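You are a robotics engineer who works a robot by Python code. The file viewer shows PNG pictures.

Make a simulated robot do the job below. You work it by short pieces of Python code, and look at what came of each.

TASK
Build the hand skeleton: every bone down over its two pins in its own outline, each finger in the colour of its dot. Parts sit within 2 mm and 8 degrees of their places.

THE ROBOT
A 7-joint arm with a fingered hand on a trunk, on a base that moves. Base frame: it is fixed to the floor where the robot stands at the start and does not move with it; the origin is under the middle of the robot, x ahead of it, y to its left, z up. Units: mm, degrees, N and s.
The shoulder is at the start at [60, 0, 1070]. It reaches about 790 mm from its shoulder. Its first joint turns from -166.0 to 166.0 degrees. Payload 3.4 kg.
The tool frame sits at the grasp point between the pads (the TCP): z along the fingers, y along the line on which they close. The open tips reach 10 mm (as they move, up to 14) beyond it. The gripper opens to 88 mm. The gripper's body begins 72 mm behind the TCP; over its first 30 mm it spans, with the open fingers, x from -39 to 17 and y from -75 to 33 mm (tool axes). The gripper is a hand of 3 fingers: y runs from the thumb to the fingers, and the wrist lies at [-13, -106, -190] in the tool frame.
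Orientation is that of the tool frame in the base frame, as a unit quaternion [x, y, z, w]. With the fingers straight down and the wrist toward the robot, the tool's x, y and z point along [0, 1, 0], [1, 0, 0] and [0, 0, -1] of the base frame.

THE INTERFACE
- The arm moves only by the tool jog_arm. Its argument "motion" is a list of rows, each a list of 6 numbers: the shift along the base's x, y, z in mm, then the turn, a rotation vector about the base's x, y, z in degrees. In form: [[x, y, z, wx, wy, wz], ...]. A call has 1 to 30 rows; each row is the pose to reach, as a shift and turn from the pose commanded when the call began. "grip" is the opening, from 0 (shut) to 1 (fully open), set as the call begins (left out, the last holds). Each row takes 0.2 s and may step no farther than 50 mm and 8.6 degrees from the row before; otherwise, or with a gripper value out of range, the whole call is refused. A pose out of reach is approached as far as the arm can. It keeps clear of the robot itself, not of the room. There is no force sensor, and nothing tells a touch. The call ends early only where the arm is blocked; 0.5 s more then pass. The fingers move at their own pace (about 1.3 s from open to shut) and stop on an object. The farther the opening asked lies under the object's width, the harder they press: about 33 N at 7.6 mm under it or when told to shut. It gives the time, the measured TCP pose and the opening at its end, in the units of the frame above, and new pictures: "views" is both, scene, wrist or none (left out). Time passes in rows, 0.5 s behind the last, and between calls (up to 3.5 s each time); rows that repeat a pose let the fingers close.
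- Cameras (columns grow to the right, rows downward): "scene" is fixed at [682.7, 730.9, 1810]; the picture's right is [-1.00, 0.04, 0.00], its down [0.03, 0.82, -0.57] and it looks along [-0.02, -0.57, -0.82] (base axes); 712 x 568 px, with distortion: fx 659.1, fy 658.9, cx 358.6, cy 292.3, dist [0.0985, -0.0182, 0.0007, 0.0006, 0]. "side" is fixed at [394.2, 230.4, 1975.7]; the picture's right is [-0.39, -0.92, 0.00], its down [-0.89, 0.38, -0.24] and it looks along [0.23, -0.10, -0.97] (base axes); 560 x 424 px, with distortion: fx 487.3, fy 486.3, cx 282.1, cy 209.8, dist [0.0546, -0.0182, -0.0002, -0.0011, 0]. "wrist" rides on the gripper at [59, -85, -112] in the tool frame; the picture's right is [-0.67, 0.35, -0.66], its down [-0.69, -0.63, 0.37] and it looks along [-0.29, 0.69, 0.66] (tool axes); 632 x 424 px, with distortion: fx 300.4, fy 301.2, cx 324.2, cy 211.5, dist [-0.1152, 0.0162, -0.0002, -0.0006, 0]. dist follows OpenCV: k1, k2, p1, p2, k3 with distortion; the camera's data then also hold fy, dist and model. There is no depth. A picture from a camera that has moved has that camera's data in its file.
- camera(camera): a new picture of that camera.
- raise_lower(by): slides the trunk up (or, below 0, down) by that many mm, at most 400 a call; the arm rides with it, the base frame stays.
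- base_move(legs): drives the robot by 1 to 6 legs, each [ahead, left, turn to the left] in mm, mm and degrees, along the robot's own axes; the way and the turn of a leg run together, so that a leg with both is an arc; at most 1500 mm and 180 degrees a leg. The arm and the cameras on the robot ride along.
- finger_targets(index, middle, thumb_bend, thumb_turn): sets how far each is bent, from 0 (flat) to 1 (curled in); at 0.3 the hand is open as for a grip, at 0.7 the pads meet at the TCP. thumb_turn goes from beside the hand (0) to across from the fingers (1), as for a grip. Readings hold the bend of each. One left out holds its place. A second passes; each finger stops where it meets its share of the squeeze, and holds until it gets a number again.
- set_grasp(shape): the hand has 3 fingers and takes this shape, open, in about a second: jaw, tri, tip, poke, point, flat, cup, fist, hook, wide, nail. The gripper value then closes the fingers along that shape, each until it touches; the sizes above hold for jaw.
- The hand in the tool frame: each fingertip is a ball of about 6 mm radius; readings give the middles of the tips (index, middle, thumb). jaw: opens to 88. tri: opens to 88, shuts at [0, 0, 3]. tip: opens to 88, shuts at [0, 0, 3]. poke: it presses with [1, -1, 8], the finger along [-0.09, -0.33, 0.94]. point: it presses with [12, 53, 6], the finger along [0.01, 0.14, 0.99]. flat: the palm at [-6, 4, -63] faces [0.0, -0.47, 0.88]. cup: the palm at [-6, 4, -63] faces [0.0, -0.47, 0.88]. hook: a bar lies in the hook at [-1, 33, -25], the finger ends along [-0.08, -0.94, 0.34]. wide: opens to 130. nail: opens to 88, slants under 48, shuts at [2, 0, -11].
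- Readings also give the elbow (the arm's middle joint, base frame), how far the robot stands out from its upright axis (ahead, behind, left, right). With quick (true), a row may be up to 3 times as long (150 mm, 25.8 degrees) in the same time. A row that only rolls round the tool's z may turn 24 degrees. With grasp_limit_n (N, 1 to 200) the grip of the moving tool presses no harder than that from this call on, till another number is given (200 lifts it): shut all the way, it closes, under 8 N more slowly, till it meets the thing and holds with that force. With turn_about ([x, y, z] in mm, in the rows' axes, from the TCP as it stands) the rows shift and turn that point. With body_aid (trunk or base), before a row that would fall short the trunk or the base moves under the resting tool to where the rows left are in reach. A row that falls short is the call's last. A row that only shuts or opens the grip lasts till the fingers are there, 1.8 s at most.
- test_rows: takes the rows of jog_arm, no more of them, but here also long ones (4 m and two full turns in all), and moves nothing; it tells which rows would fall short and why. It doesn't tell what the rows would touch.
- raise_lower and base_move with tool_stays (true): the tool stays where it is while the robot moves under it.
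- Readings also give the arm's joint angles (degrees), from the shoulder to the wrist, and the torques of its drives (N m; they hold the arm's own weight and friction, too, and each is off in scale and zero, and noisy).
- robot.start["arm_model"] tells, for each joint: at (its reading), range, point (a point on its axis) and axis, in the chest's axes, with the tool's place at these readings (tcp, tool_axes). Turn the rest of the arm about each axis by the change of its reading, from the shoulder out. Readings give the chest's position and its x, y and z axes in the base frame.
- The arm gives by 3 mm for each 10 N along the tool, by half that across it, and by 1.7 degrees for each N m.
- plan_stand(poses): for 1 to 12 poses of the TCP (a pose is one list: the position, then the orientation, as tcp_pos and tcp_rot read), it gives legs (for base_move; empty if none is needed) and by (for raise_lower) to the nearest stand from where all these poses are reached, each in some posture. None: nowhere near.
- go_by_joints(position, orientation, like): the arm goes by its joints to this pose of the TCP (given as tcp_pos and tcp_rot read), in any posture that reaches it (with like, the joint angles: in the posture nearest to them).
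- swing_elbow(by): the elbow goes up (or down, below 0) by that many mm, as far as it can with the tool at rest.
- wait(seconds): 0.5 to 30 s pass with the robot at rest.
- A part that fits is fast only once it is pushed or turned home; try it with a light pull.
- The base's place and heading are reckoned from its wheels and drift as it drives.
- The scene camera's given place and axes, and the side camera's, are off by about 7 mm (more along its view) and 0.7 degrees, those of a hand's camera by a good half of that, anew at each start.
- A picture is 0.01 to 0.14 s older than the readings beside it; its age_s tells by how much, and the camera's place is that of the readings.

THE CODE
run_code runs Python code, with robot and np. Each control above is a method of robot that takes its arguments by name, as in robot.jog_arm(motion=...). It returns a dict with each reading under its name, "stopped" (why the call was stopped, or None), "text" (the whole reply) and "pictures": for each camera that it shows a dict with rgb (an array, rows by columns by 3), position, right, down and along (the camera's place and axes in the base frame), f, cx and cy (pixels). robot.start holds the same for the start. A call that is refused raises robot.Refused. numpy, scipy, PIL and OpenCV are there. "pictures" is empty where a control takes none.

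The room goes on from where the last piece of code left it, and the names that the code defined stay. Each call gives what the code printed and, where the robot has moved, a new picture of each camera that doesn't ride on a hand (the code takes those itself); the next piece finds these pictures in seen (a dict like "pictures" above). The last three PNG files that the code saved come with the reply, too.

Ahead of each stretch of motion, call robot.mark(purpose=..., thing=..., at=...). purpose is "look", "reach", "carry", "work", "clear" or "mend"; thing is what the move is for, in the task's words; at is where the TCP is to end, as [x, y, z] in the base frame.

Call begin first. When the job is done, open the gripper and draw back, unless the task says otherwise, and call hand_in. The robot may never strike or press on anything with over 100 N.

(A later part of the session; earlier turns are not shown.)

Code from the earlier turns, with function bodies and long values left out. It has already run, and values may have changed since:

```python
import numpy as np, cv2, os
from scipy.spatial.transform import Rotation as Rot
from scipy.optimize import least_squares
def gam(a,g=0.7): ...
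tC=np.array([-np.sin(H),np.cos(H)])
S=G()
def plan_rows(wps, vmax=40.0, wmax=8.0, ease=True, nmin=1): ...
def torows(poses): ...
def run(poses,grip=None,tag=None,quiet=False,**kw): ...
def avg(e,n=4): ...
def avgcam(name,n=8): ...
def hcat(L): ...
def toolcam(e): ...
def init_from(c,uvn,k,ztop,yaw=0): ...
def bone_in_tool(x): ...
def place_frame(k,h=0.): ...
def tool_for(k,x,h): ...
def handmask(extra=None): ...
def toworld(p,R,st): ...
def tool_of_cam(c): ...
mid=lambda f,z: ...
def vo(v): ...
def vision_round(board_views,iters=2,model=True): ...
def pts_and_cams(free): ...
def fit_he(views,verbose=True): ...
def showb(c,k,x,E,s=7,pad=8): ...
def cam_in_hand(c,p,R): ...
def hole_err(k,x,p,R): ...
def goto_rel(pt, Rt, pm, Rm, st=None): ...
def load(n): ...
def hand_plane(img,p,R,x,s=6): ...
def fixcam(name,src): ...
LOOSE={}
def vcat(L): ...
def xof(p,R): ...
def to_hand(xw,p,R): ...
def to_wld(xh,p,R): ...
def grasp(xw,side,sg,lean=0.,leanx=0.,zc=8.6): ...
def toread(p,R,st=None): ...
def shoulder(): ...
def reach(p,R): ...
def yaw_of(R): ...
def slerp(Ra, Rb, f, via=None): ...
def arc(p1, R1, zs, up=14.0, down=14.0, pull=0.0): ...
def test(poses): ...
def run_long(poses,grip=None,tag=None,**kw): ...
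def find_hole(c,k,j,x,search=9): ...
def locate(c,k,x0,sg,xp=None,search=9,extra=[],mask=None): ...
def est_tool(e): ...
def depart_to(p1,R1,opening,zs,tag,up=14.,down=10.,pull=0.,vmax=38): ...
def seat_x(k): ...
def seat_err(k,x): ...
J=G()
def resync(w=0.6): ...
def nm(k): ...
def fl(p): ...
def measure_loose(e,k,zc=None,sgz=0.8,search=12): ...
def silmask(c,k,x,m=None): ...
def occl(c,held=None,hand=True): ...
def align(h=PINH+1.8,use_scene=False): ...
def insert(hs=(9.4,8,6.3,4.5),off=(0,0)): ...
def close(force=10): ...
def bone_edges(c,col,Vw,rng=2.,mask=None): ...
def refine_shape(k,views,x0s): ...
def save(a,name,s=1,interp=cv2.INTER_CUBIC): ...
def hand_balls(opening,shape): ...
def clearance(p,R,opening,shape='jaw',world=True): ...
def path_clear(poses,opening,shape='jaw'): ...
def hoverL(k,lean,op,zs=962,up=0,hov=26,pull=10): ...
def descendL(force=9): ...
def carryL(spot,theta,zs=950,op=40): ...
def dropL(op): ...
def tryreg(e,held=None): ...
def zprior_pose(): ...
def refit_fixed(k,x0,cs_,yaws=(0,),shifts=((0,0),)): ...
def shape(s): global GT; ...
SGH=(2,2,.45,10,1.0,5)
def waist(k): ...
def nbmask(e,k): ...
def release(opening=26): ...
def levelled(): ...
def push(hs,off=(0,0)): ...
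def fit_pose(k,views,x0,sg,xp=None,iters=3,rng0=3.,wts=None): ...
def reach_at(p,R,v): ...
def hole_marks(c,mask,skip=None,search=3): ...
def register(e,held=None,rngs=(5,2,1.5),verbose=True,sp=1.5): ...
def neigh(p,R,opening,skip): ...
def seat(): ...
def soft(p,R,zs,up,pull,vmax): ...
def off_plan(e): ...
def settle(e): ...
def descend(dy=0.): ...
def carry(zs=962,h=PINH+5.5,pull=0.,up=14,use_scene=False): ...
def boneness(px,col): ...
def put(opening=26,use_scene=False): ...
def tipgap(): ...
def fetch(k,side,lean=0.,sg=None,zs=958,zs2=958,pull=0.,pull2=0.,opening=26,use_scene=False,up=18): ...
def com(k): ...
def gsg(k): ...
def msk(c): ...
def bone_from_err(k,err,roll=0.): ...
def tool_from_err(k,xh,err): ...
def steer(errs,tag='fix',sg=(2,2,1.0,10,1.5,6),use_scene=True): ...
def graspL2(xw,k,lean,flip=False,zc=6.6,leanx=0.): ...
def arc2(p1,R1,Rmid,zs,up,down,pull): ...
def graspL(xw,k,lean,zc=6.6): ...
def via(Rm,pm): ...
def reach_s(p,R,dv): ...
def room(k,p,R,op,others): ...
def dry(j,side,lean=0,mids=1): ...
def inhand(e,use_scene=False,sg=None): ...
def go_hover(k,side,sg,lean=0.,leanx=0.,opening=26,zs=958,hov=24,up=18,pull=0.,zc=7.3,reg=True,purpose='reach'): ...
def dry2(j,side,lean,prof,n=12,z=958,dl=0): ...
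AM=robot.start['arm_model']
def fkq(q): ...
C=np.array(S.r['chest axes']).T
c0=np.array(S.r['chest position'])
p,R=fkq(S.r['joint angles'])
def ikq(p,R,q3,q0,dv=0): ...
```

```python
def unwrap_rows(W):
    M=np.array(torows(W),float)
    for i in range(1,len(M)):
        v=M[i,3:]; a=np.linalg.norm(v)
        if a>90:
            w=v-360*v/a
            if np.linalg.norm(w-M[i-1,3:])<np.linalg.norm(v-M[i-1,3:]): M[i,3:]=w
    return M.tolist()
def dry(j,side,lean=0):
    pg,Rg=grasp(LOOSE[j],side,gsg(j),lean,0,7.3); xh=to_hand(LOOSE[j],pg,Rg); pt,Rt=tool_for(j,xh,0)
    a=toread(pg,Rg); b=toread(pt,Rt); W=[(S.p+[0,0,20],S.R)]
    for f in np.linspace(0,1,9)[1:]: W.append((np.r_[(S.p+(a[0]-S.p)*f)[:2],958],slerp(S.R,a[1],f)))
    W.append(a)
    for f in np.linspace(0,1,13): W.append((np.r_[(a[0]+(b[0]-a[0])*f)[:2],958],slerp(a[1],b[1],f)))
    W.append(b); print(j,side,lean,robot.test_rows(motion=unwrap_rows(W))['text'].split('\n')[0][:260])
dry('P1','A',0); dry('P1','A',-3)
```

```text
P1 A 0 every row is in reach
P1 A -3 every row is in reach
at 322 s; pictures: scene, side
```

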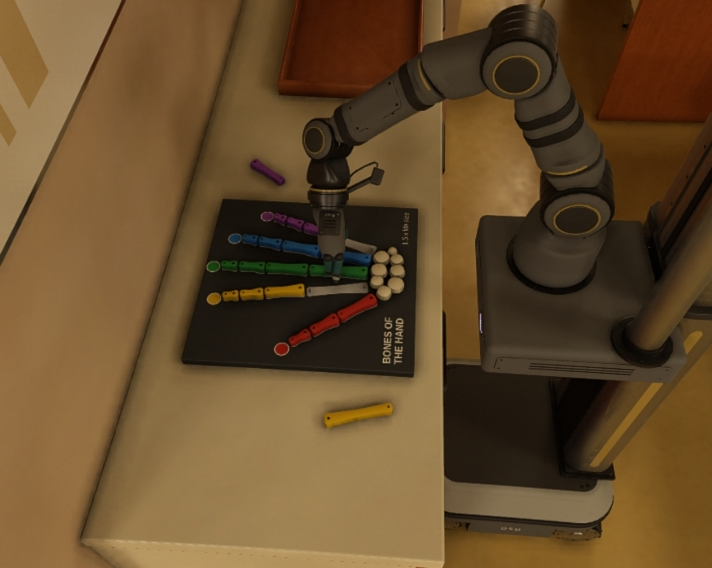

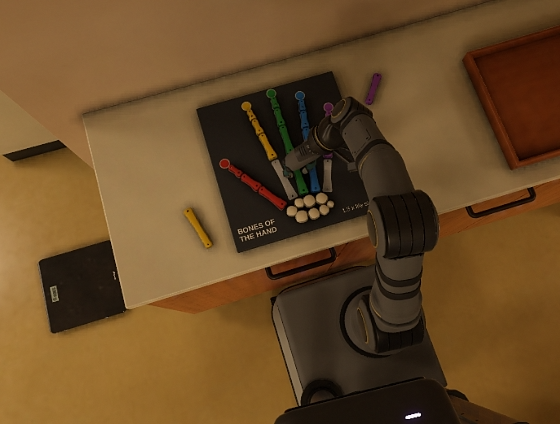

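```python
fetch('P1','A',0,sg=waist('P1')-1,use_scene=True,opening=28,zs=960,zs2=962)
```

```text
P1 yaw 48 reach 536 place reach 379 (100.0, 9, 990.0) (90.8, 'P4', 2)
t 325.6 tcp [ 834.3 -183.2  933.8] err [ 1.327 -1.362 -0.545] rot [-0.04 -0.11 -0.01] open 27.8 q [25.1, 55.1, -11.2, 54.2, 48.5, 74.2, -100.1] trunk [-544.0, 46.0]
 reg 174 hovP1 n 71 holes 10 rms 0.11 -read [0.23 0.17 0.76] [ 0.07  0.04 -0.09] sg [0.21 0.22 0.31]
 loose P1 in hand [-35.21   2.04 -33.86  -0.31   0.16  -0.11] d [-0.63  1.18  0.47 -0.38  0.09 -0.08] holes [1] n 198 cost 22.2
 reg 175 downP1 n 64 holes 4 rms 0.13 -read [-0.79  0.54  0.23] [ 0.04  0.01 -0.11] sg [0.23 0.31 0.34]
 loose P1 in hand [-38.23   1.32 -10.01   0.34   0.17  -0.13] d [-0.6   0.96  0.38 -0.22  0.11 -0.14] holes [1] n 158 cost 22.9
  bone off plan (world) [ 1.43 -2.01 -0.03]
 grip 10.2 [0.66, 0.97, 0.63, 1.0] [[1.5, 8.9, 3.7], [-6.7, -3.2, -44.9], [-0.5, -14.7, 1.9]] 
  x [-38.22   1.21  -9.69   0.08   1.08   0.49] d [ 0.24  0.33  0.57 -0.28  1.03  0.52] [1] 188 cost 21.8
P1 place yaw -115 reach 383 (1.1, 'B1', 3)
t 334.3 tcp [676.7   4.3 941.1] err [-0.401  1.454  0.917] rot [-0.19  0.19  0.14] open 10.1 q [-77.8, 64.9, -86.0, 110.7, 28.1, 73.8, 89.8] trunk [-544.0, 46.0]
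 reg 177 overP1 n 282 holes 11 rms 0.25 -read [ 0.33  0.68 -0.97] [-0.2  -0.06  0.03] sg [0.06 0.05 0.12]
  wrist only [-37.87   2.02 -10.15  -0.11   1.63  -0.88] [0.17 0.16 0.25 0.19 0.63 0.28]
  held [-37.87   2.01 -10.2   -0.1    1.68  -0.9 ] [0.16 0.16 0.24 0.19 0.63 0.28] [200, 51] cost 27.2 open 10.1 hole moved {1: [0.54, 0.02]}
  err [[-1.23, 2.0, 12.36], [-1.25, 2.01, 14.07]]
at 334 s; pictures: scene, side, a.png
```

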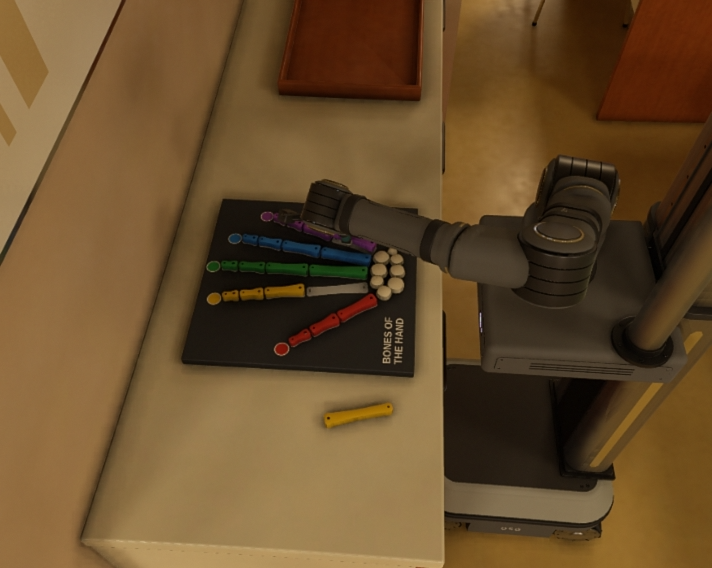

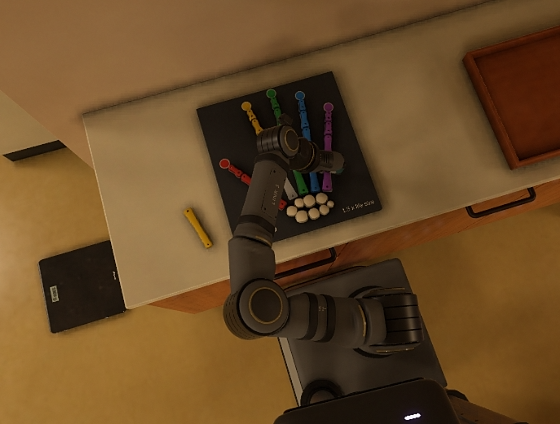

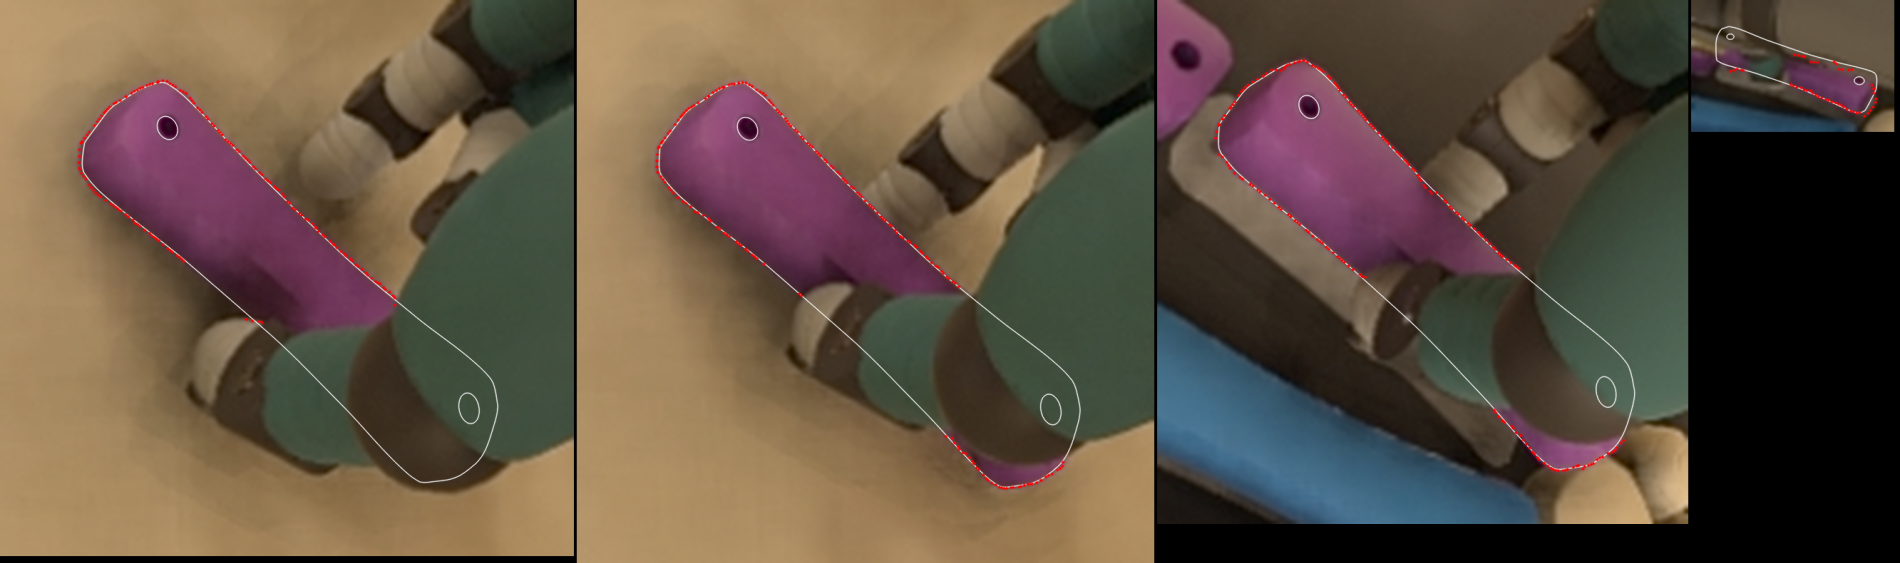

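```python
J.us=False; J.xp=J.xh.copy(); save(put(opening=21),'b.png'); print(S.r['fingertips'],S.r['opening'])
```

```text
reg 178 alignP1 n 251 holes 12 rms 0.24 -read [ 0.04  0.02 -0.96] [-0.22 -0.18  0.09] sg [0.06 0.05 0.12]
  held [-37.75   1.87 -10.29   0.23   1.92  -1.22] [0.2  0.18 0.28 0.21 0.64 0.31] [172] cost 20.6 open 10.1 hole moved {1: [-0.01, 0.01]}
  err [[1.37, -0.11, 9.37], [1.36, 0.44, 10.22]]
 reg 179 insP1 n 228 holes 11 rms 0.25 -read [ 0.87  0.75 -0.94] [-0.21 -0.07  0.09] sg [0.06 0.05 0.13]
  tool would give [[-0.16, -0.78, 5.94], [-0.16, -0.88, 5.7]] torq [0.67, -7.94, -5.78, -2.06, -0.45, -0.14, 0.01]
  held [-37.79   1.84 -10.08   0.3    1.81  -1.02] [0.2  0.17 0.26 0.2  0.63 0.3 ] [184] cost 22.8 open 10.3 hole moved {1: [-0.09, 0.14]}
  err [[-0.2, -0.8, 6.15], [-0.2, -0.83, 5.67]]
 reg 180 seatP1 n 216 holes 12 rms 0.23 -read [ 0.69  1.17 -0.82] [-0.26 -0.08  0.09] sg [0.05 0.05 0.13]
  held [-37.05   1.31 -11.18   2.59   4.29  -3.53] [0.25 0.24 0.4  0.28 0.69 0.41] [139] cost 53.8 open 9.1 hole moved {1: [0.45, 0.66]}
  err [[1.02, -0.9, -0.85], [0.92, 1.88, 1.58]]
NOT SEATED
[[1.0, 9.1, 3.9], [-7.1, -1.7, -49.8], [-0.9, -13.0, 1.7]] 9.1
at 338 s; pictures: scene, side, b.png
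```

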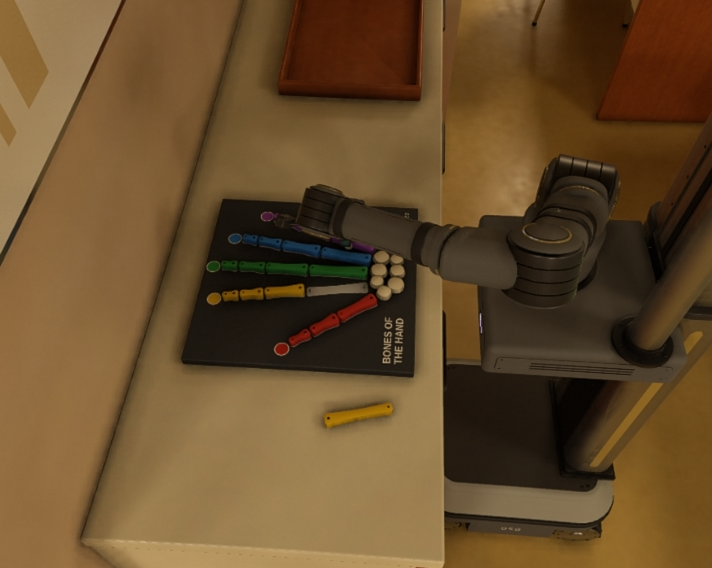

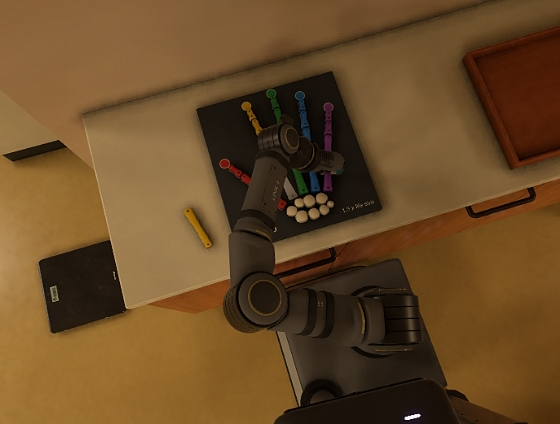

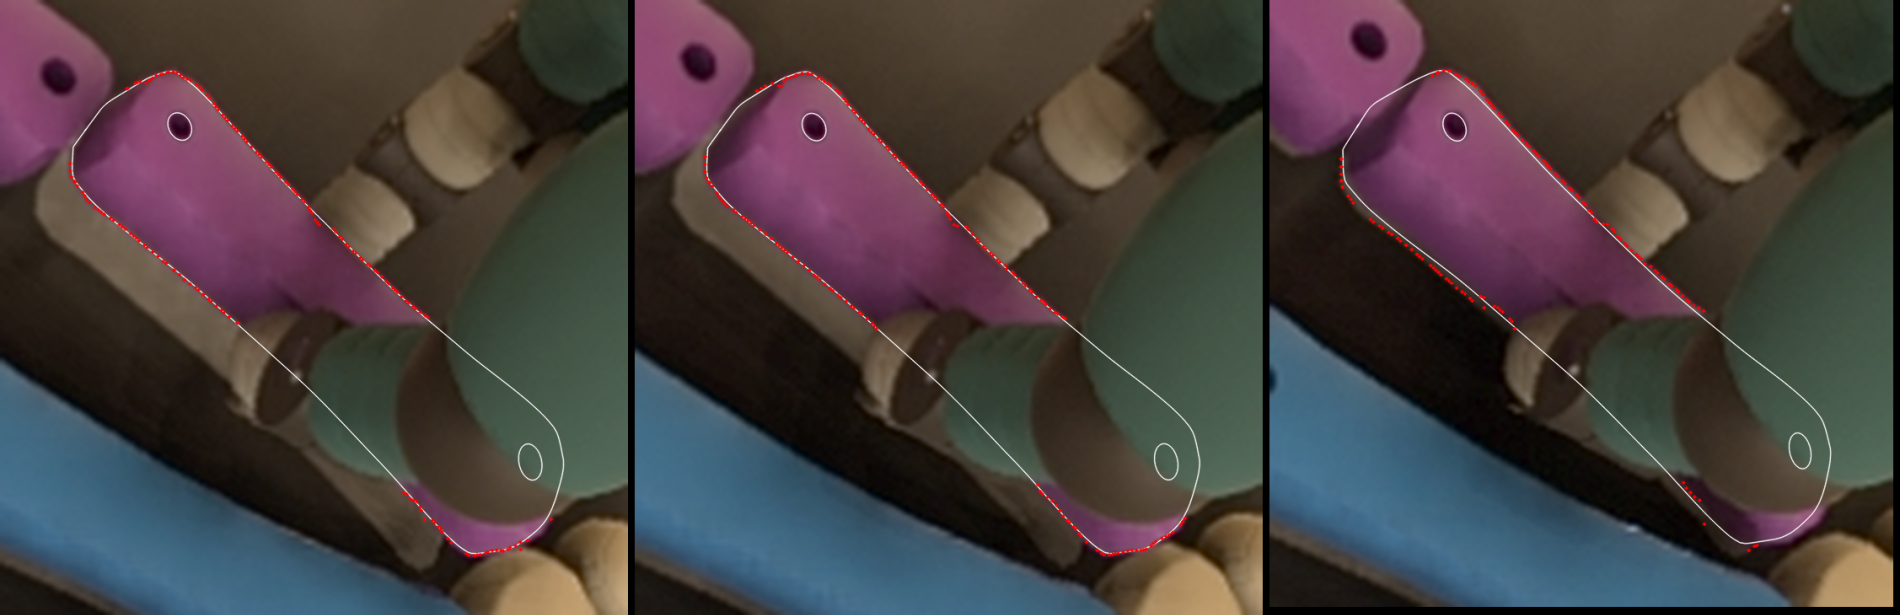

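```python
k='P1'; xprev=np.array([-37.79,1.84,-10.08,0.3,1.81,-1.02]); print(hole_err(k,xprev,*J.e['tool']).round(2).tolist())
c=J.e['cam']; cd=fixcam('side',avgcam('side',6)); cs=fixcam('scene',avgcam('scene',6)); z=np.zeros((0,2))
c2=dict(c); c2['rgb']=gam(c['rgb']) if False else c['rgb']
save(hcat([showb(c,k,seat_x(k),z,6,16),showb(cd,k,seat_x(k),z,12,8),showb(cs,k,seat_x(k),z,10,8)]),'a.png')
```

```text
[[0.31, -0.33, 0.25], [0.31, -0.33, -0.17]]
at 338 s; pictures: a.png
```

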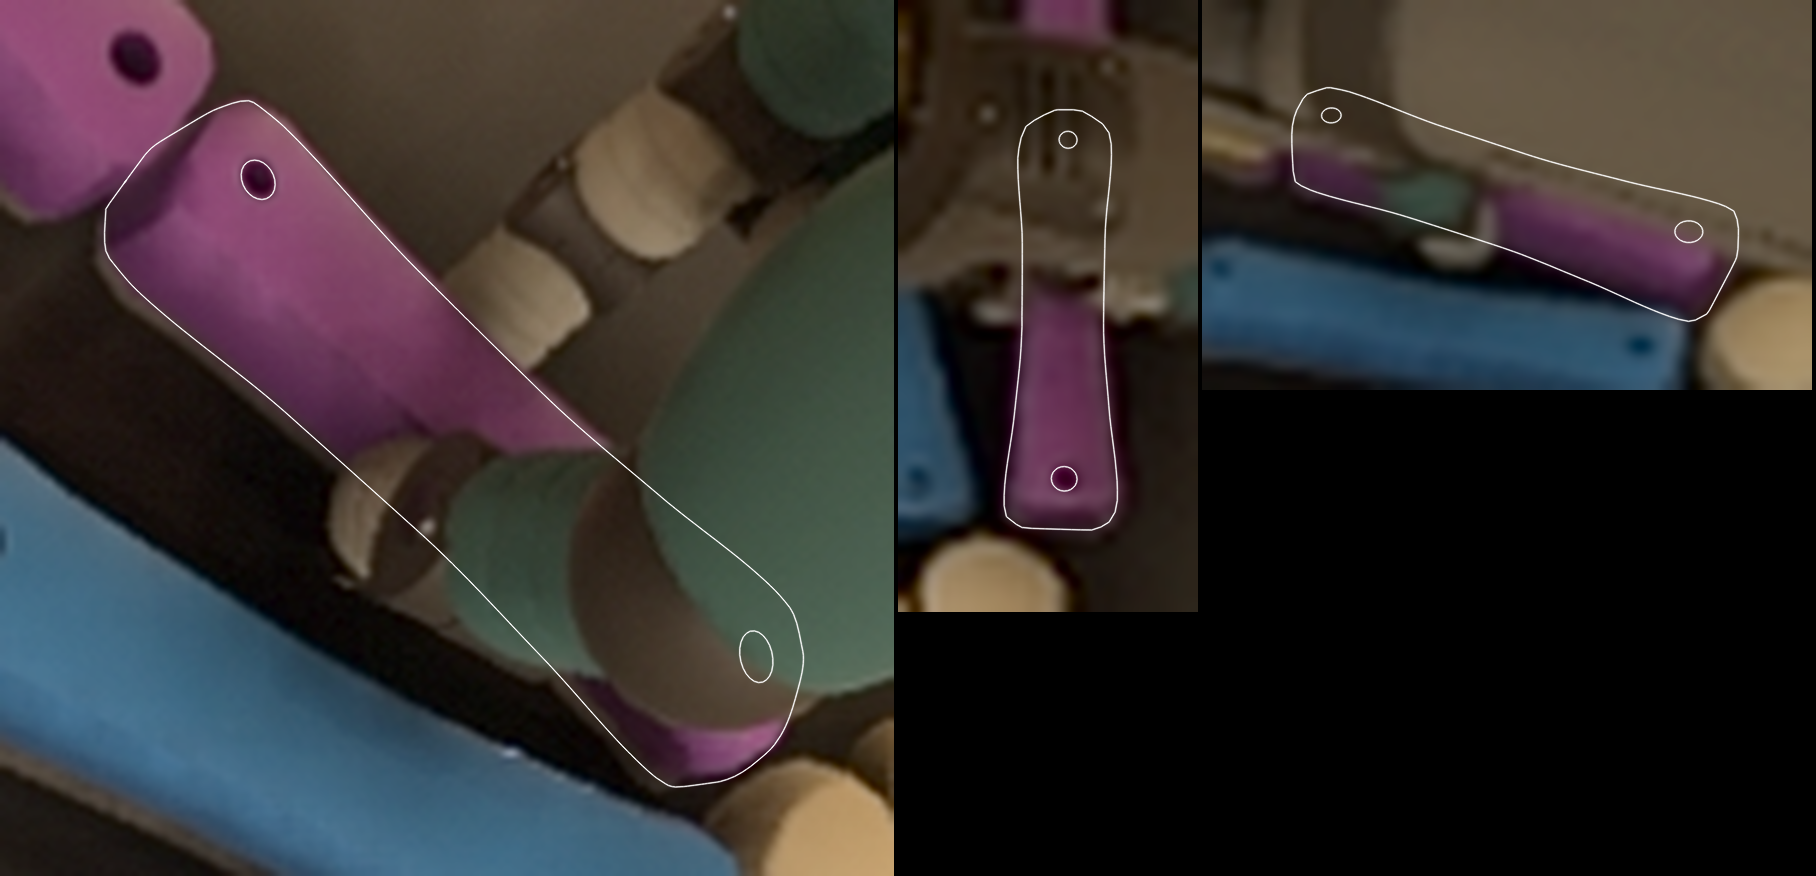

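```python
J.xh=xprev.copy(); save(release(21),'a.png'); print(S.r['fingertips'],S.r['opening']); dry('Y1','B',0)
for sg in (gsg('Y1'),waist('Y1')):
    pg,Rg=grasp(LOOSE['Y1'],'B',sg,0,0,7.3); xh=to_hand(LOOSE['Y1'],pg,Rg); pt,Rt=tool_for('Y1',xh,0); print(sg,neigh(pt,Rt,21,'Y1'))
```

```text
reg 181 relP1 n 206 holes 11 rms 0.22 -read [ 1.13  0.61 -0.25] [-0.3  -0.17  0.13] sg [0.05 0.06 0.14]
  free fit [[-0.21, -0.32, 1.08], [-0.23, -1.15, 0.02]] [-0.6  0.9] cost 14.1 119
  seated fit [[-0.07, -1.14, 0.0], [-0.07, -1.09, -0.0]] cost 13.9 118 [1]
[[0.6, 16.3, 4.1], [-7.0, -3.1, -40.8], [-0.4, -21.0, 2.5]] 22.4
Y1 B 0 every row is in reach
45.639437543425686 (2.5, 'G1', 3)
48.99009862565625 (3.0, 'G1', 3)
at 339 s; pictures: scene, side, a.png
```

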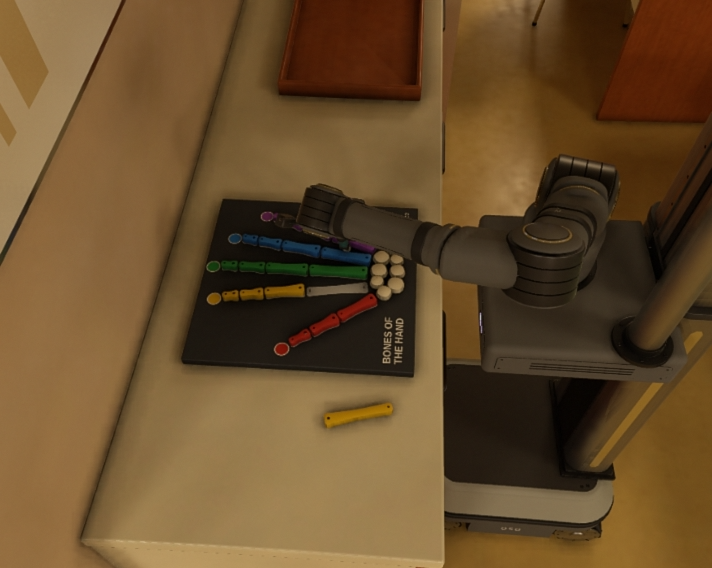

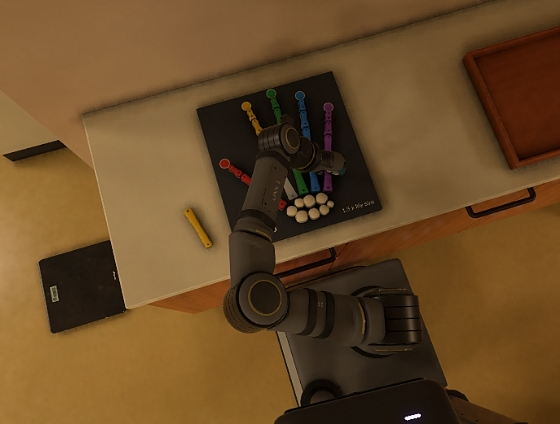

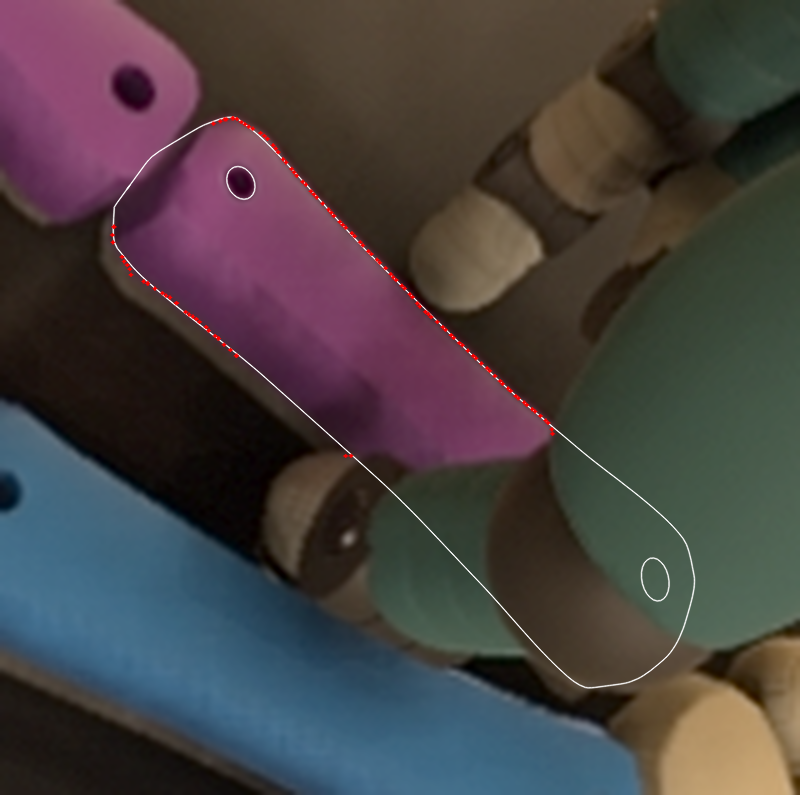

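```python
S.p=S.p+S.R[:,1]*1.0
fetch('Y1','B',0,sg=46.5,use_scene=True,opening=28,zs=962,zs2=962)
```

```text
Y1 yaw -80 reach 484 place reach 392 (288.3, 13, 990.0) (99, None, None)
t 343.6 tcp [669.2 320.6 933.1] err [-0.16   1.078 -1.245] rot [-0.15  0.33 -0.14] open 26.9 q [-97.7, 70.7, -77.6, 77.2, 31.8, 89.8, 101.2] trunk [-544.0, 46.0]
 reg 182 hovY1 n 186 holes 6 rms 0.10 -read [0.35 0.29 0.62] [-0.04 -0.14 -0.03] sg [0.24 0.36 0.37]
 loose Y1 in hand [  46.08   -0.    -33.05 -180.31   -0.23    0.1 ] d [ 0.23  0.1   0.17 -0.5  -0.06 -0.07] holes [0] n 246 cost 36.4
 reg 183 downY1 n 174 holes 2 rms 0.07 -read [ 0.64 -0.8   0.54] [ 0.09 -0.16 -0.03] sg [0.27 0.42 0.38]
 loose Y1 in hand [  46.53    0.18  -11.06 -180.29   -0.07    0.19] d [-0.03  0.36  0.52 -0.45 -0.06  0.01] holes [0] n 244 cost 41.8
  bone off plan (world) [ 0.11 -0.59 -1.31]
 reg 184 down2Y1 n 177 holes 2 rms 0.08 -read [0.35 0.35 0.38] [ 0.07 -0.11 -0.02] sg [0.26 0.42 0.38]
 loose Y1 in hand [  46.3     1.32   -9.51 -180.29   -0.08    0.16] d [-0.01  0.36  0.47 -0.45 -0.04 -0.01] holes [0] n 240 cost 44.6
  bone off plan (world) [-0.3   0.5   0.26]
 grip 12.8 [0.67, 0.97, 0.63, 1.0] [[1.8, 9.2, 2.9], [-7.2, -2.9, -44.8], [0.2, -13.1, 2.3]] 
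  x [  46.18    1.69   -9.92 -178.95   -0.5    -0.09] d [-0.11  0.65 -0.18  1.11 -0.42 -0.35] [0] 255 cost 42.7
Y1 place yaw 92 reach 393 (0.8, 'G1', 3)
t 355.0 tcp [705.7 103.  940.7] err [1.112 0.859 0.698] rot [ 0.07  0.   -0.09] open 12.3 q [-25.4, 24.7, -31.5, 107.6, 52.8, 71.8, -129.2] trunk [-544.0, 46.0]
 reg 186 overY1 n 75 holes 10 rms 0.11 -read [ 0.76  0.54 -0.41] [ 0.03 -0.07 -0.1 ] sg [0.06 0.13 0.22]
  wrist only [  47.03    2.63   -8.81 -178.61   -0.94    1.1 ] [0.12 0.39 0.56 0.27 0.74 0.36]
  held [  46.85    2.65   -8.73 -179.58   -0.78   -0.22] [0.06 0.13 0.13 0.11 0.72 0.14] [149, 102] cost 16.4 open 12.3 hole moved {0: [-0.83, -0.63]}
  err [[0.79, 0.9, 14.69], [0.78, -0.43, 14.95]]
at 355 s; pictures: scene, side, a.png
```

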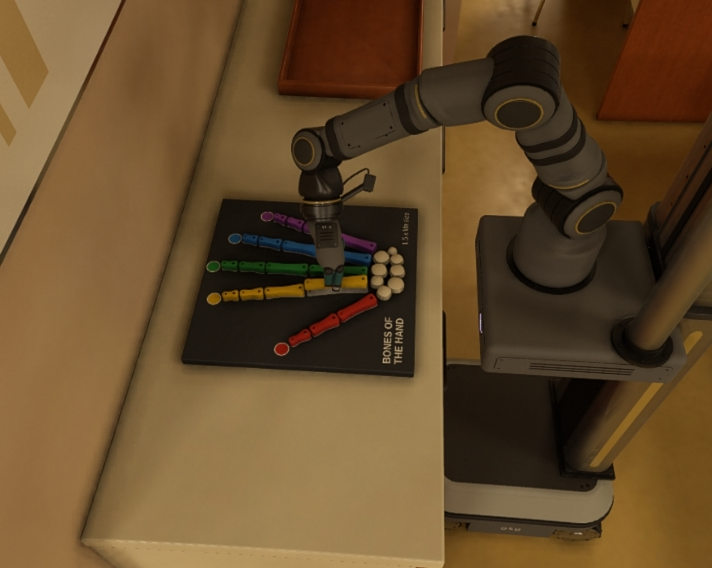

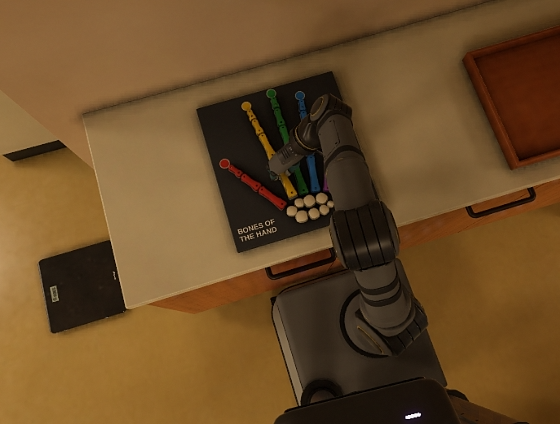

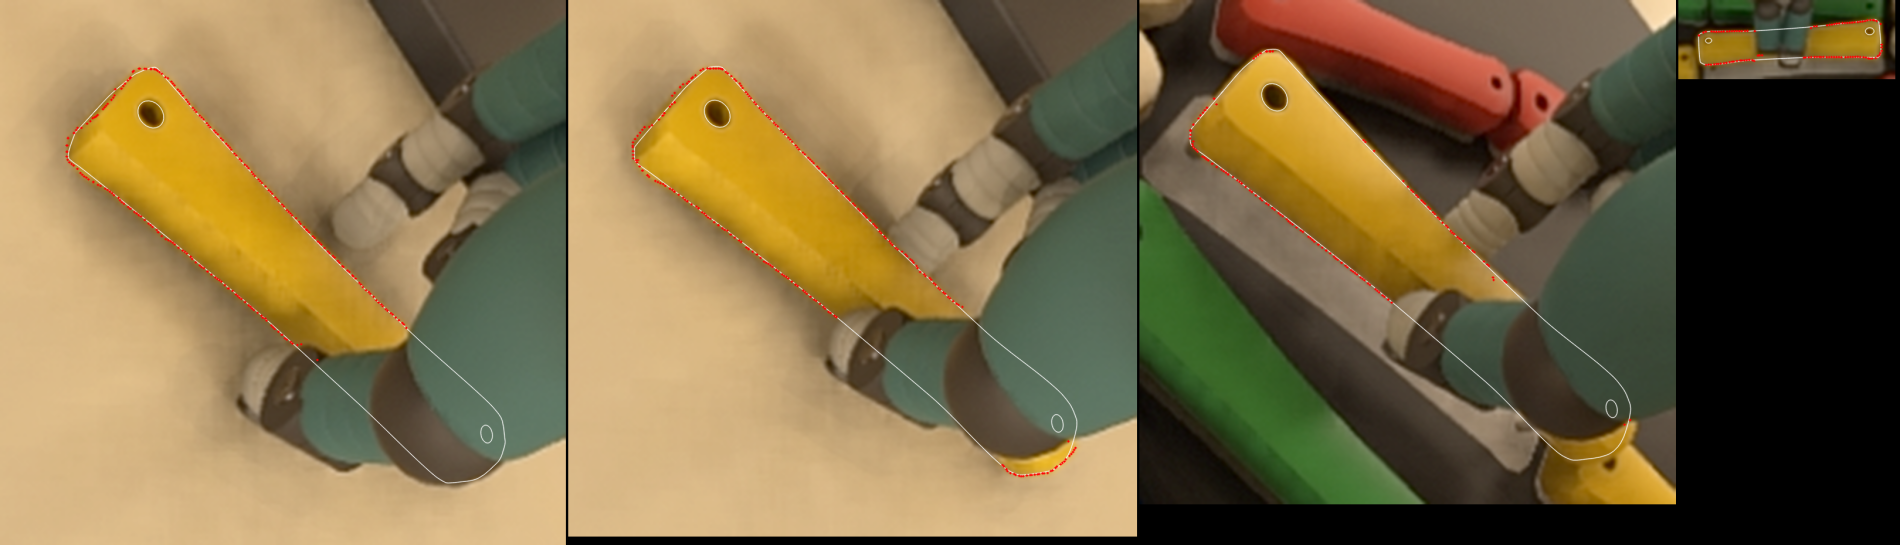

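```python
k='Y1'; e=J.e; t=toolcam(e); m=nbmask(e,k)
cs=fixcam('scene',avgcam('scene',8)); cd=fixcam('side',avgcam('side',8))
chs=cam_in_hand(cs,*e['tool']); chd=cam_in_hand(cd,*e['tool'])
for nmv,V in (('w',[(t,J.hs,m)]),('w+scene',[(t,J.hs,m),(chs,{},msk(cs))]),('w+side',[(t,J.hs,m),(chd,{},msk(cd))]),('all',[(t,J.hs,m),(chs,{},msk(cs)),(chd,{},msk(cd))])):
    x2,s2,Es2,f2=fit_pose(k,V,J.xh,SGH,xp=J.xp,rng0=1.5,iters=3)
    print(nmv,x2.round(2),s2.round(2),[len(E) for E in Es2],hole_err(k,x2,*e['tool']).round(2).tolist())
save(hcat([showb(t,k,x2,Es2[0],7,10),vcat([showb(chs,k,x2,Es2[1],12,6),showb(chd,k,x2,Es2[2],9,6)])]),'a.png')
```

```text
w [  47.      2.6    -8.9  -178.57   -1.05    1.11] [0.12 0.38 0.56 0.29 0.72 0.39] [148] [[0.64, 0.96, 14.53], [0.62, 1.22, 12.72]]
w+scene [  46.85    2.66   -8.72 -179.57   -0.78   -0.21] [0.06 0.13 0.13 0.12 0.72 0.14] [146, 102] [[0.78, 0.9, 14.7], [0.77, -0.43, 14.94]]
w+side [  46.98    2.4    -9.06 -178.73   -0.74    1.02] [0.08 0.21 0.3  0.19 0.73 0.23] [151, 45] [[0.66, 1.16, 14.36], [0.64, 1.16, 12.7]]
all [  46.82    2.58   -8.8  -179.64   -0.66   -0.27] [0.06 0.12 0.12 0.11 0.71 0.14] [146, 105, 43] [[0.82, 0.98, 14.62], [0.81, -0.45, 14.95]]
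at 355 s; pictures: a.png
```

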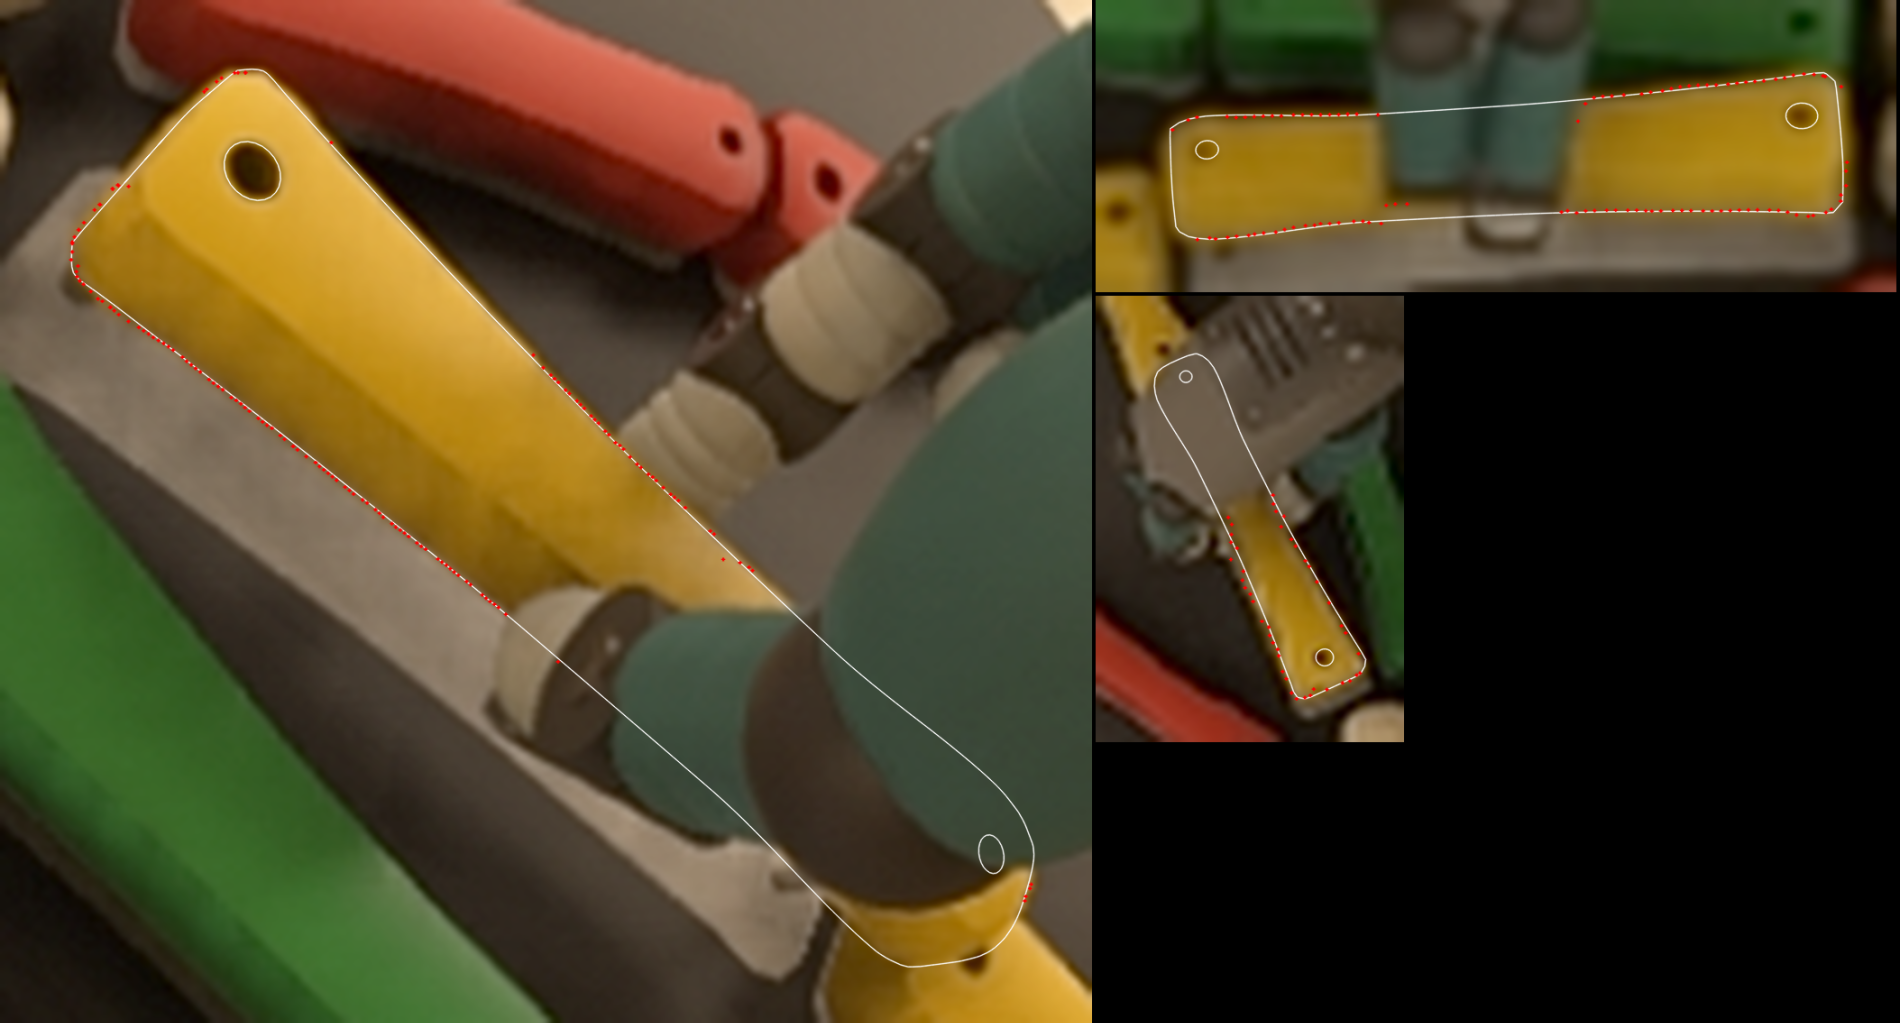

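```python
J.us=True; J.xp=J.xh.copy(); save(put(opening=19.5,use_scene=True),'b.png'); print(S.r['fingertips'],S.r['opening'])
```

```text
reg 187 alignY1 n 42 holes 8 rms 0.08 -read [0.51 1.01 0.24] [-0.01 -0.14 -0.11] sg [0.12 0.15 0.24]
  wrist only [  47.15    3.28   -7.78 -178.78   -0.68    0.91] [0.12 0.37 0.55 0.3  0.7  0.42]
  held [  46.9     2.92   -8.27 -179.57   -0.63   -0.2 ] [0.07 0.12 0.14 0.12 0.71 0.16] [141, 103] cost 15.3 open 12.3 hole moved {0: [0.0, -0.01]}
  err [[-0.57, -0.07, 10.23], [-0.57, 0.1, 10.64]]
 reg 188 insY1 n 10 holes 9 rms 0.14 -read [ 0.03  0.59 -0.96] [ 0.01 -0.09  0.06] sg [0.18 0.16 0.29]
  tool would give [[-0.25, -1.32, 5.97], [-0.25, -0.94, 5.18]] torq [1.04, -8.98, -1.29, -4.69, 0.58, -0.18, -0.09]
  wrist only [  47.83    3.     -7.08 -179.3    -1.71    1.46] [0.12 0.35 0.53 0.25 0.73 0.39]
  held [  47.36    1.73   -8.73 -180.25   -1.23    0.23] [0.07 0.11 0.13 0.11 0.64 0.16] [147, 104] cost 24.0 open 12.3 hole moved {0: [0.43, -2.07]}
  err [[-0.71, -0.11, 5.52], [-0.72, -0.79, 4.06]]
 reg 189 seatY1 n 16 holes 8 rms 0.08 -read [ 0.81  1.04 -0.31] [-0.01 -0.13 -0.02] sg [0.26 0.22 0.33]
  wrist only [  47.54    2.58   -8.54 -179.61   -1.13   -0.24] [0.12 0.37 0.55 0.22 0.7  0.36]
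  held [  47.39    1.93   -9.4  -179.79   -0.99   -0.45] [0.06 0.12 0.15 0.11 0.64 0.16] [125, 95] cost 9.1 open 12.3 hole moved {0: [-1.26, 0.57]}
  err [[-0.55, 0.37, 0.56], [-0.55, 0.33, 0.3]]
 reg 190 relY1 n 14 holes 8 rms 0.10 -read [ 0.7   0.53 -0.96] [-0.   -0.08 -0.01] sg [0.26 0.22 0.32]
  free fit [[-0.52, 0.34, 0.62], [-0.53, -0.2, 1.22]] [-0.8 -0.4] cost 10.9 118
  seated fit [[-0.54, 0.96, -0.0], [-0.54, 0.54, 0.0]] cost 9.9 95 [0]
[[0.9, 12.8, 2.9], [-6.8, -1.5, -50.3], [2.0, -14.4, 1.4]] 18.4
at 359 s; pictures: scene, side, b.png
```

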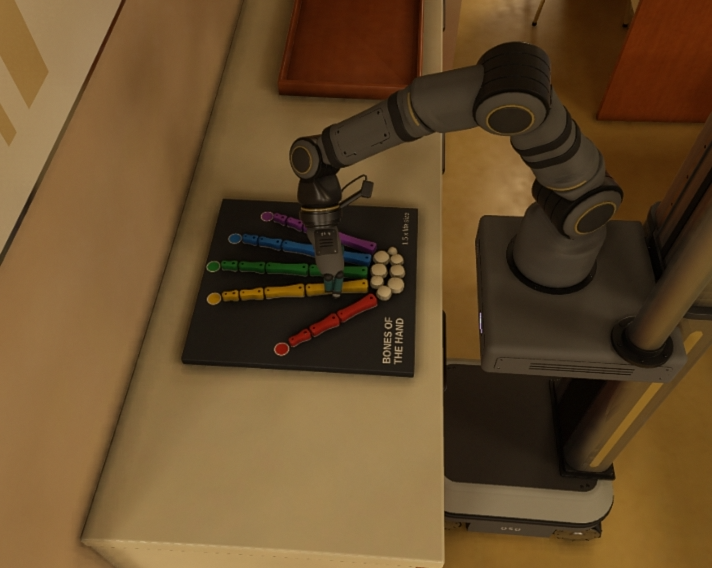

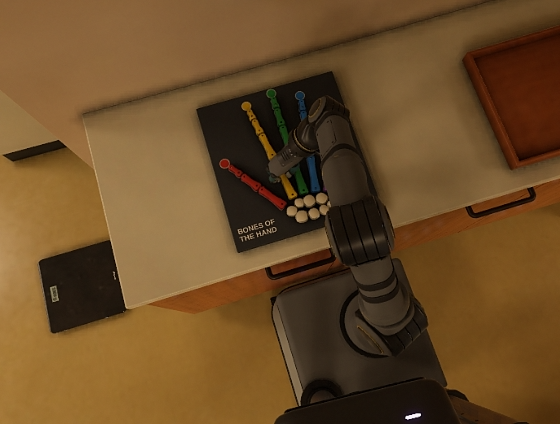

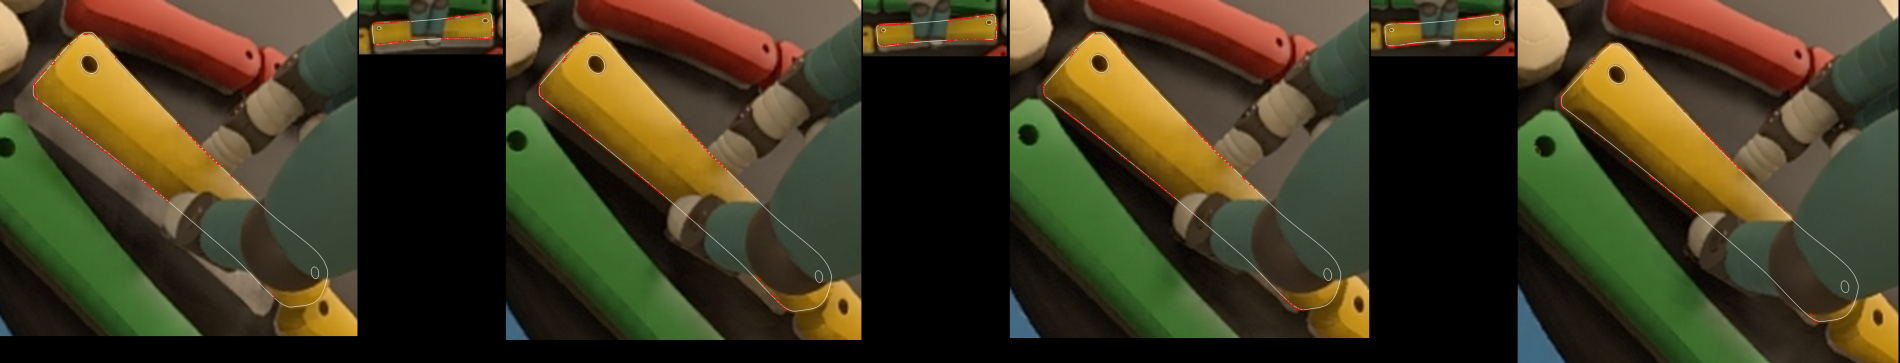

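```python
pe=np.array([690.,-170.,1020.]); p0=S.p.copy(); R0=S.R.copy()
W1=[(p0+[0,0,3],R0),(p0+[0,0,10],R0),(p0+[0,0,26],R0),(p0+[0,-4,48],R0)]
S.p=W1[-1][0]; W2=plan_rows([(p0+[-3,-35,80],R0),(p0+[-8,-110,93],R0),(pe,R0)],vmax=38); S.p=p0
assert test(W1+W2)
robot.mark(purpose='clear',thing='hand skeleton',at=fl(pe))
run(W1,quiet=True); e=run(W2,grip=1.0,tag='final'); avg(e,6); save(toolcam(e)['rgb'],'a.png')
```

```text
t 363.1 tcp [ 691.9 -169.4 1019.8] err [ 1.9  0.6 -0.2] rot [ 0.01  0.04 -0.03] open 86.5 q [14.2, 40.8, -34.3, 68.8, 43.2, 107.8, -144.2] trunk [-544.0, 46.0]
at 363 s; pictures: scene, side, a.png
```

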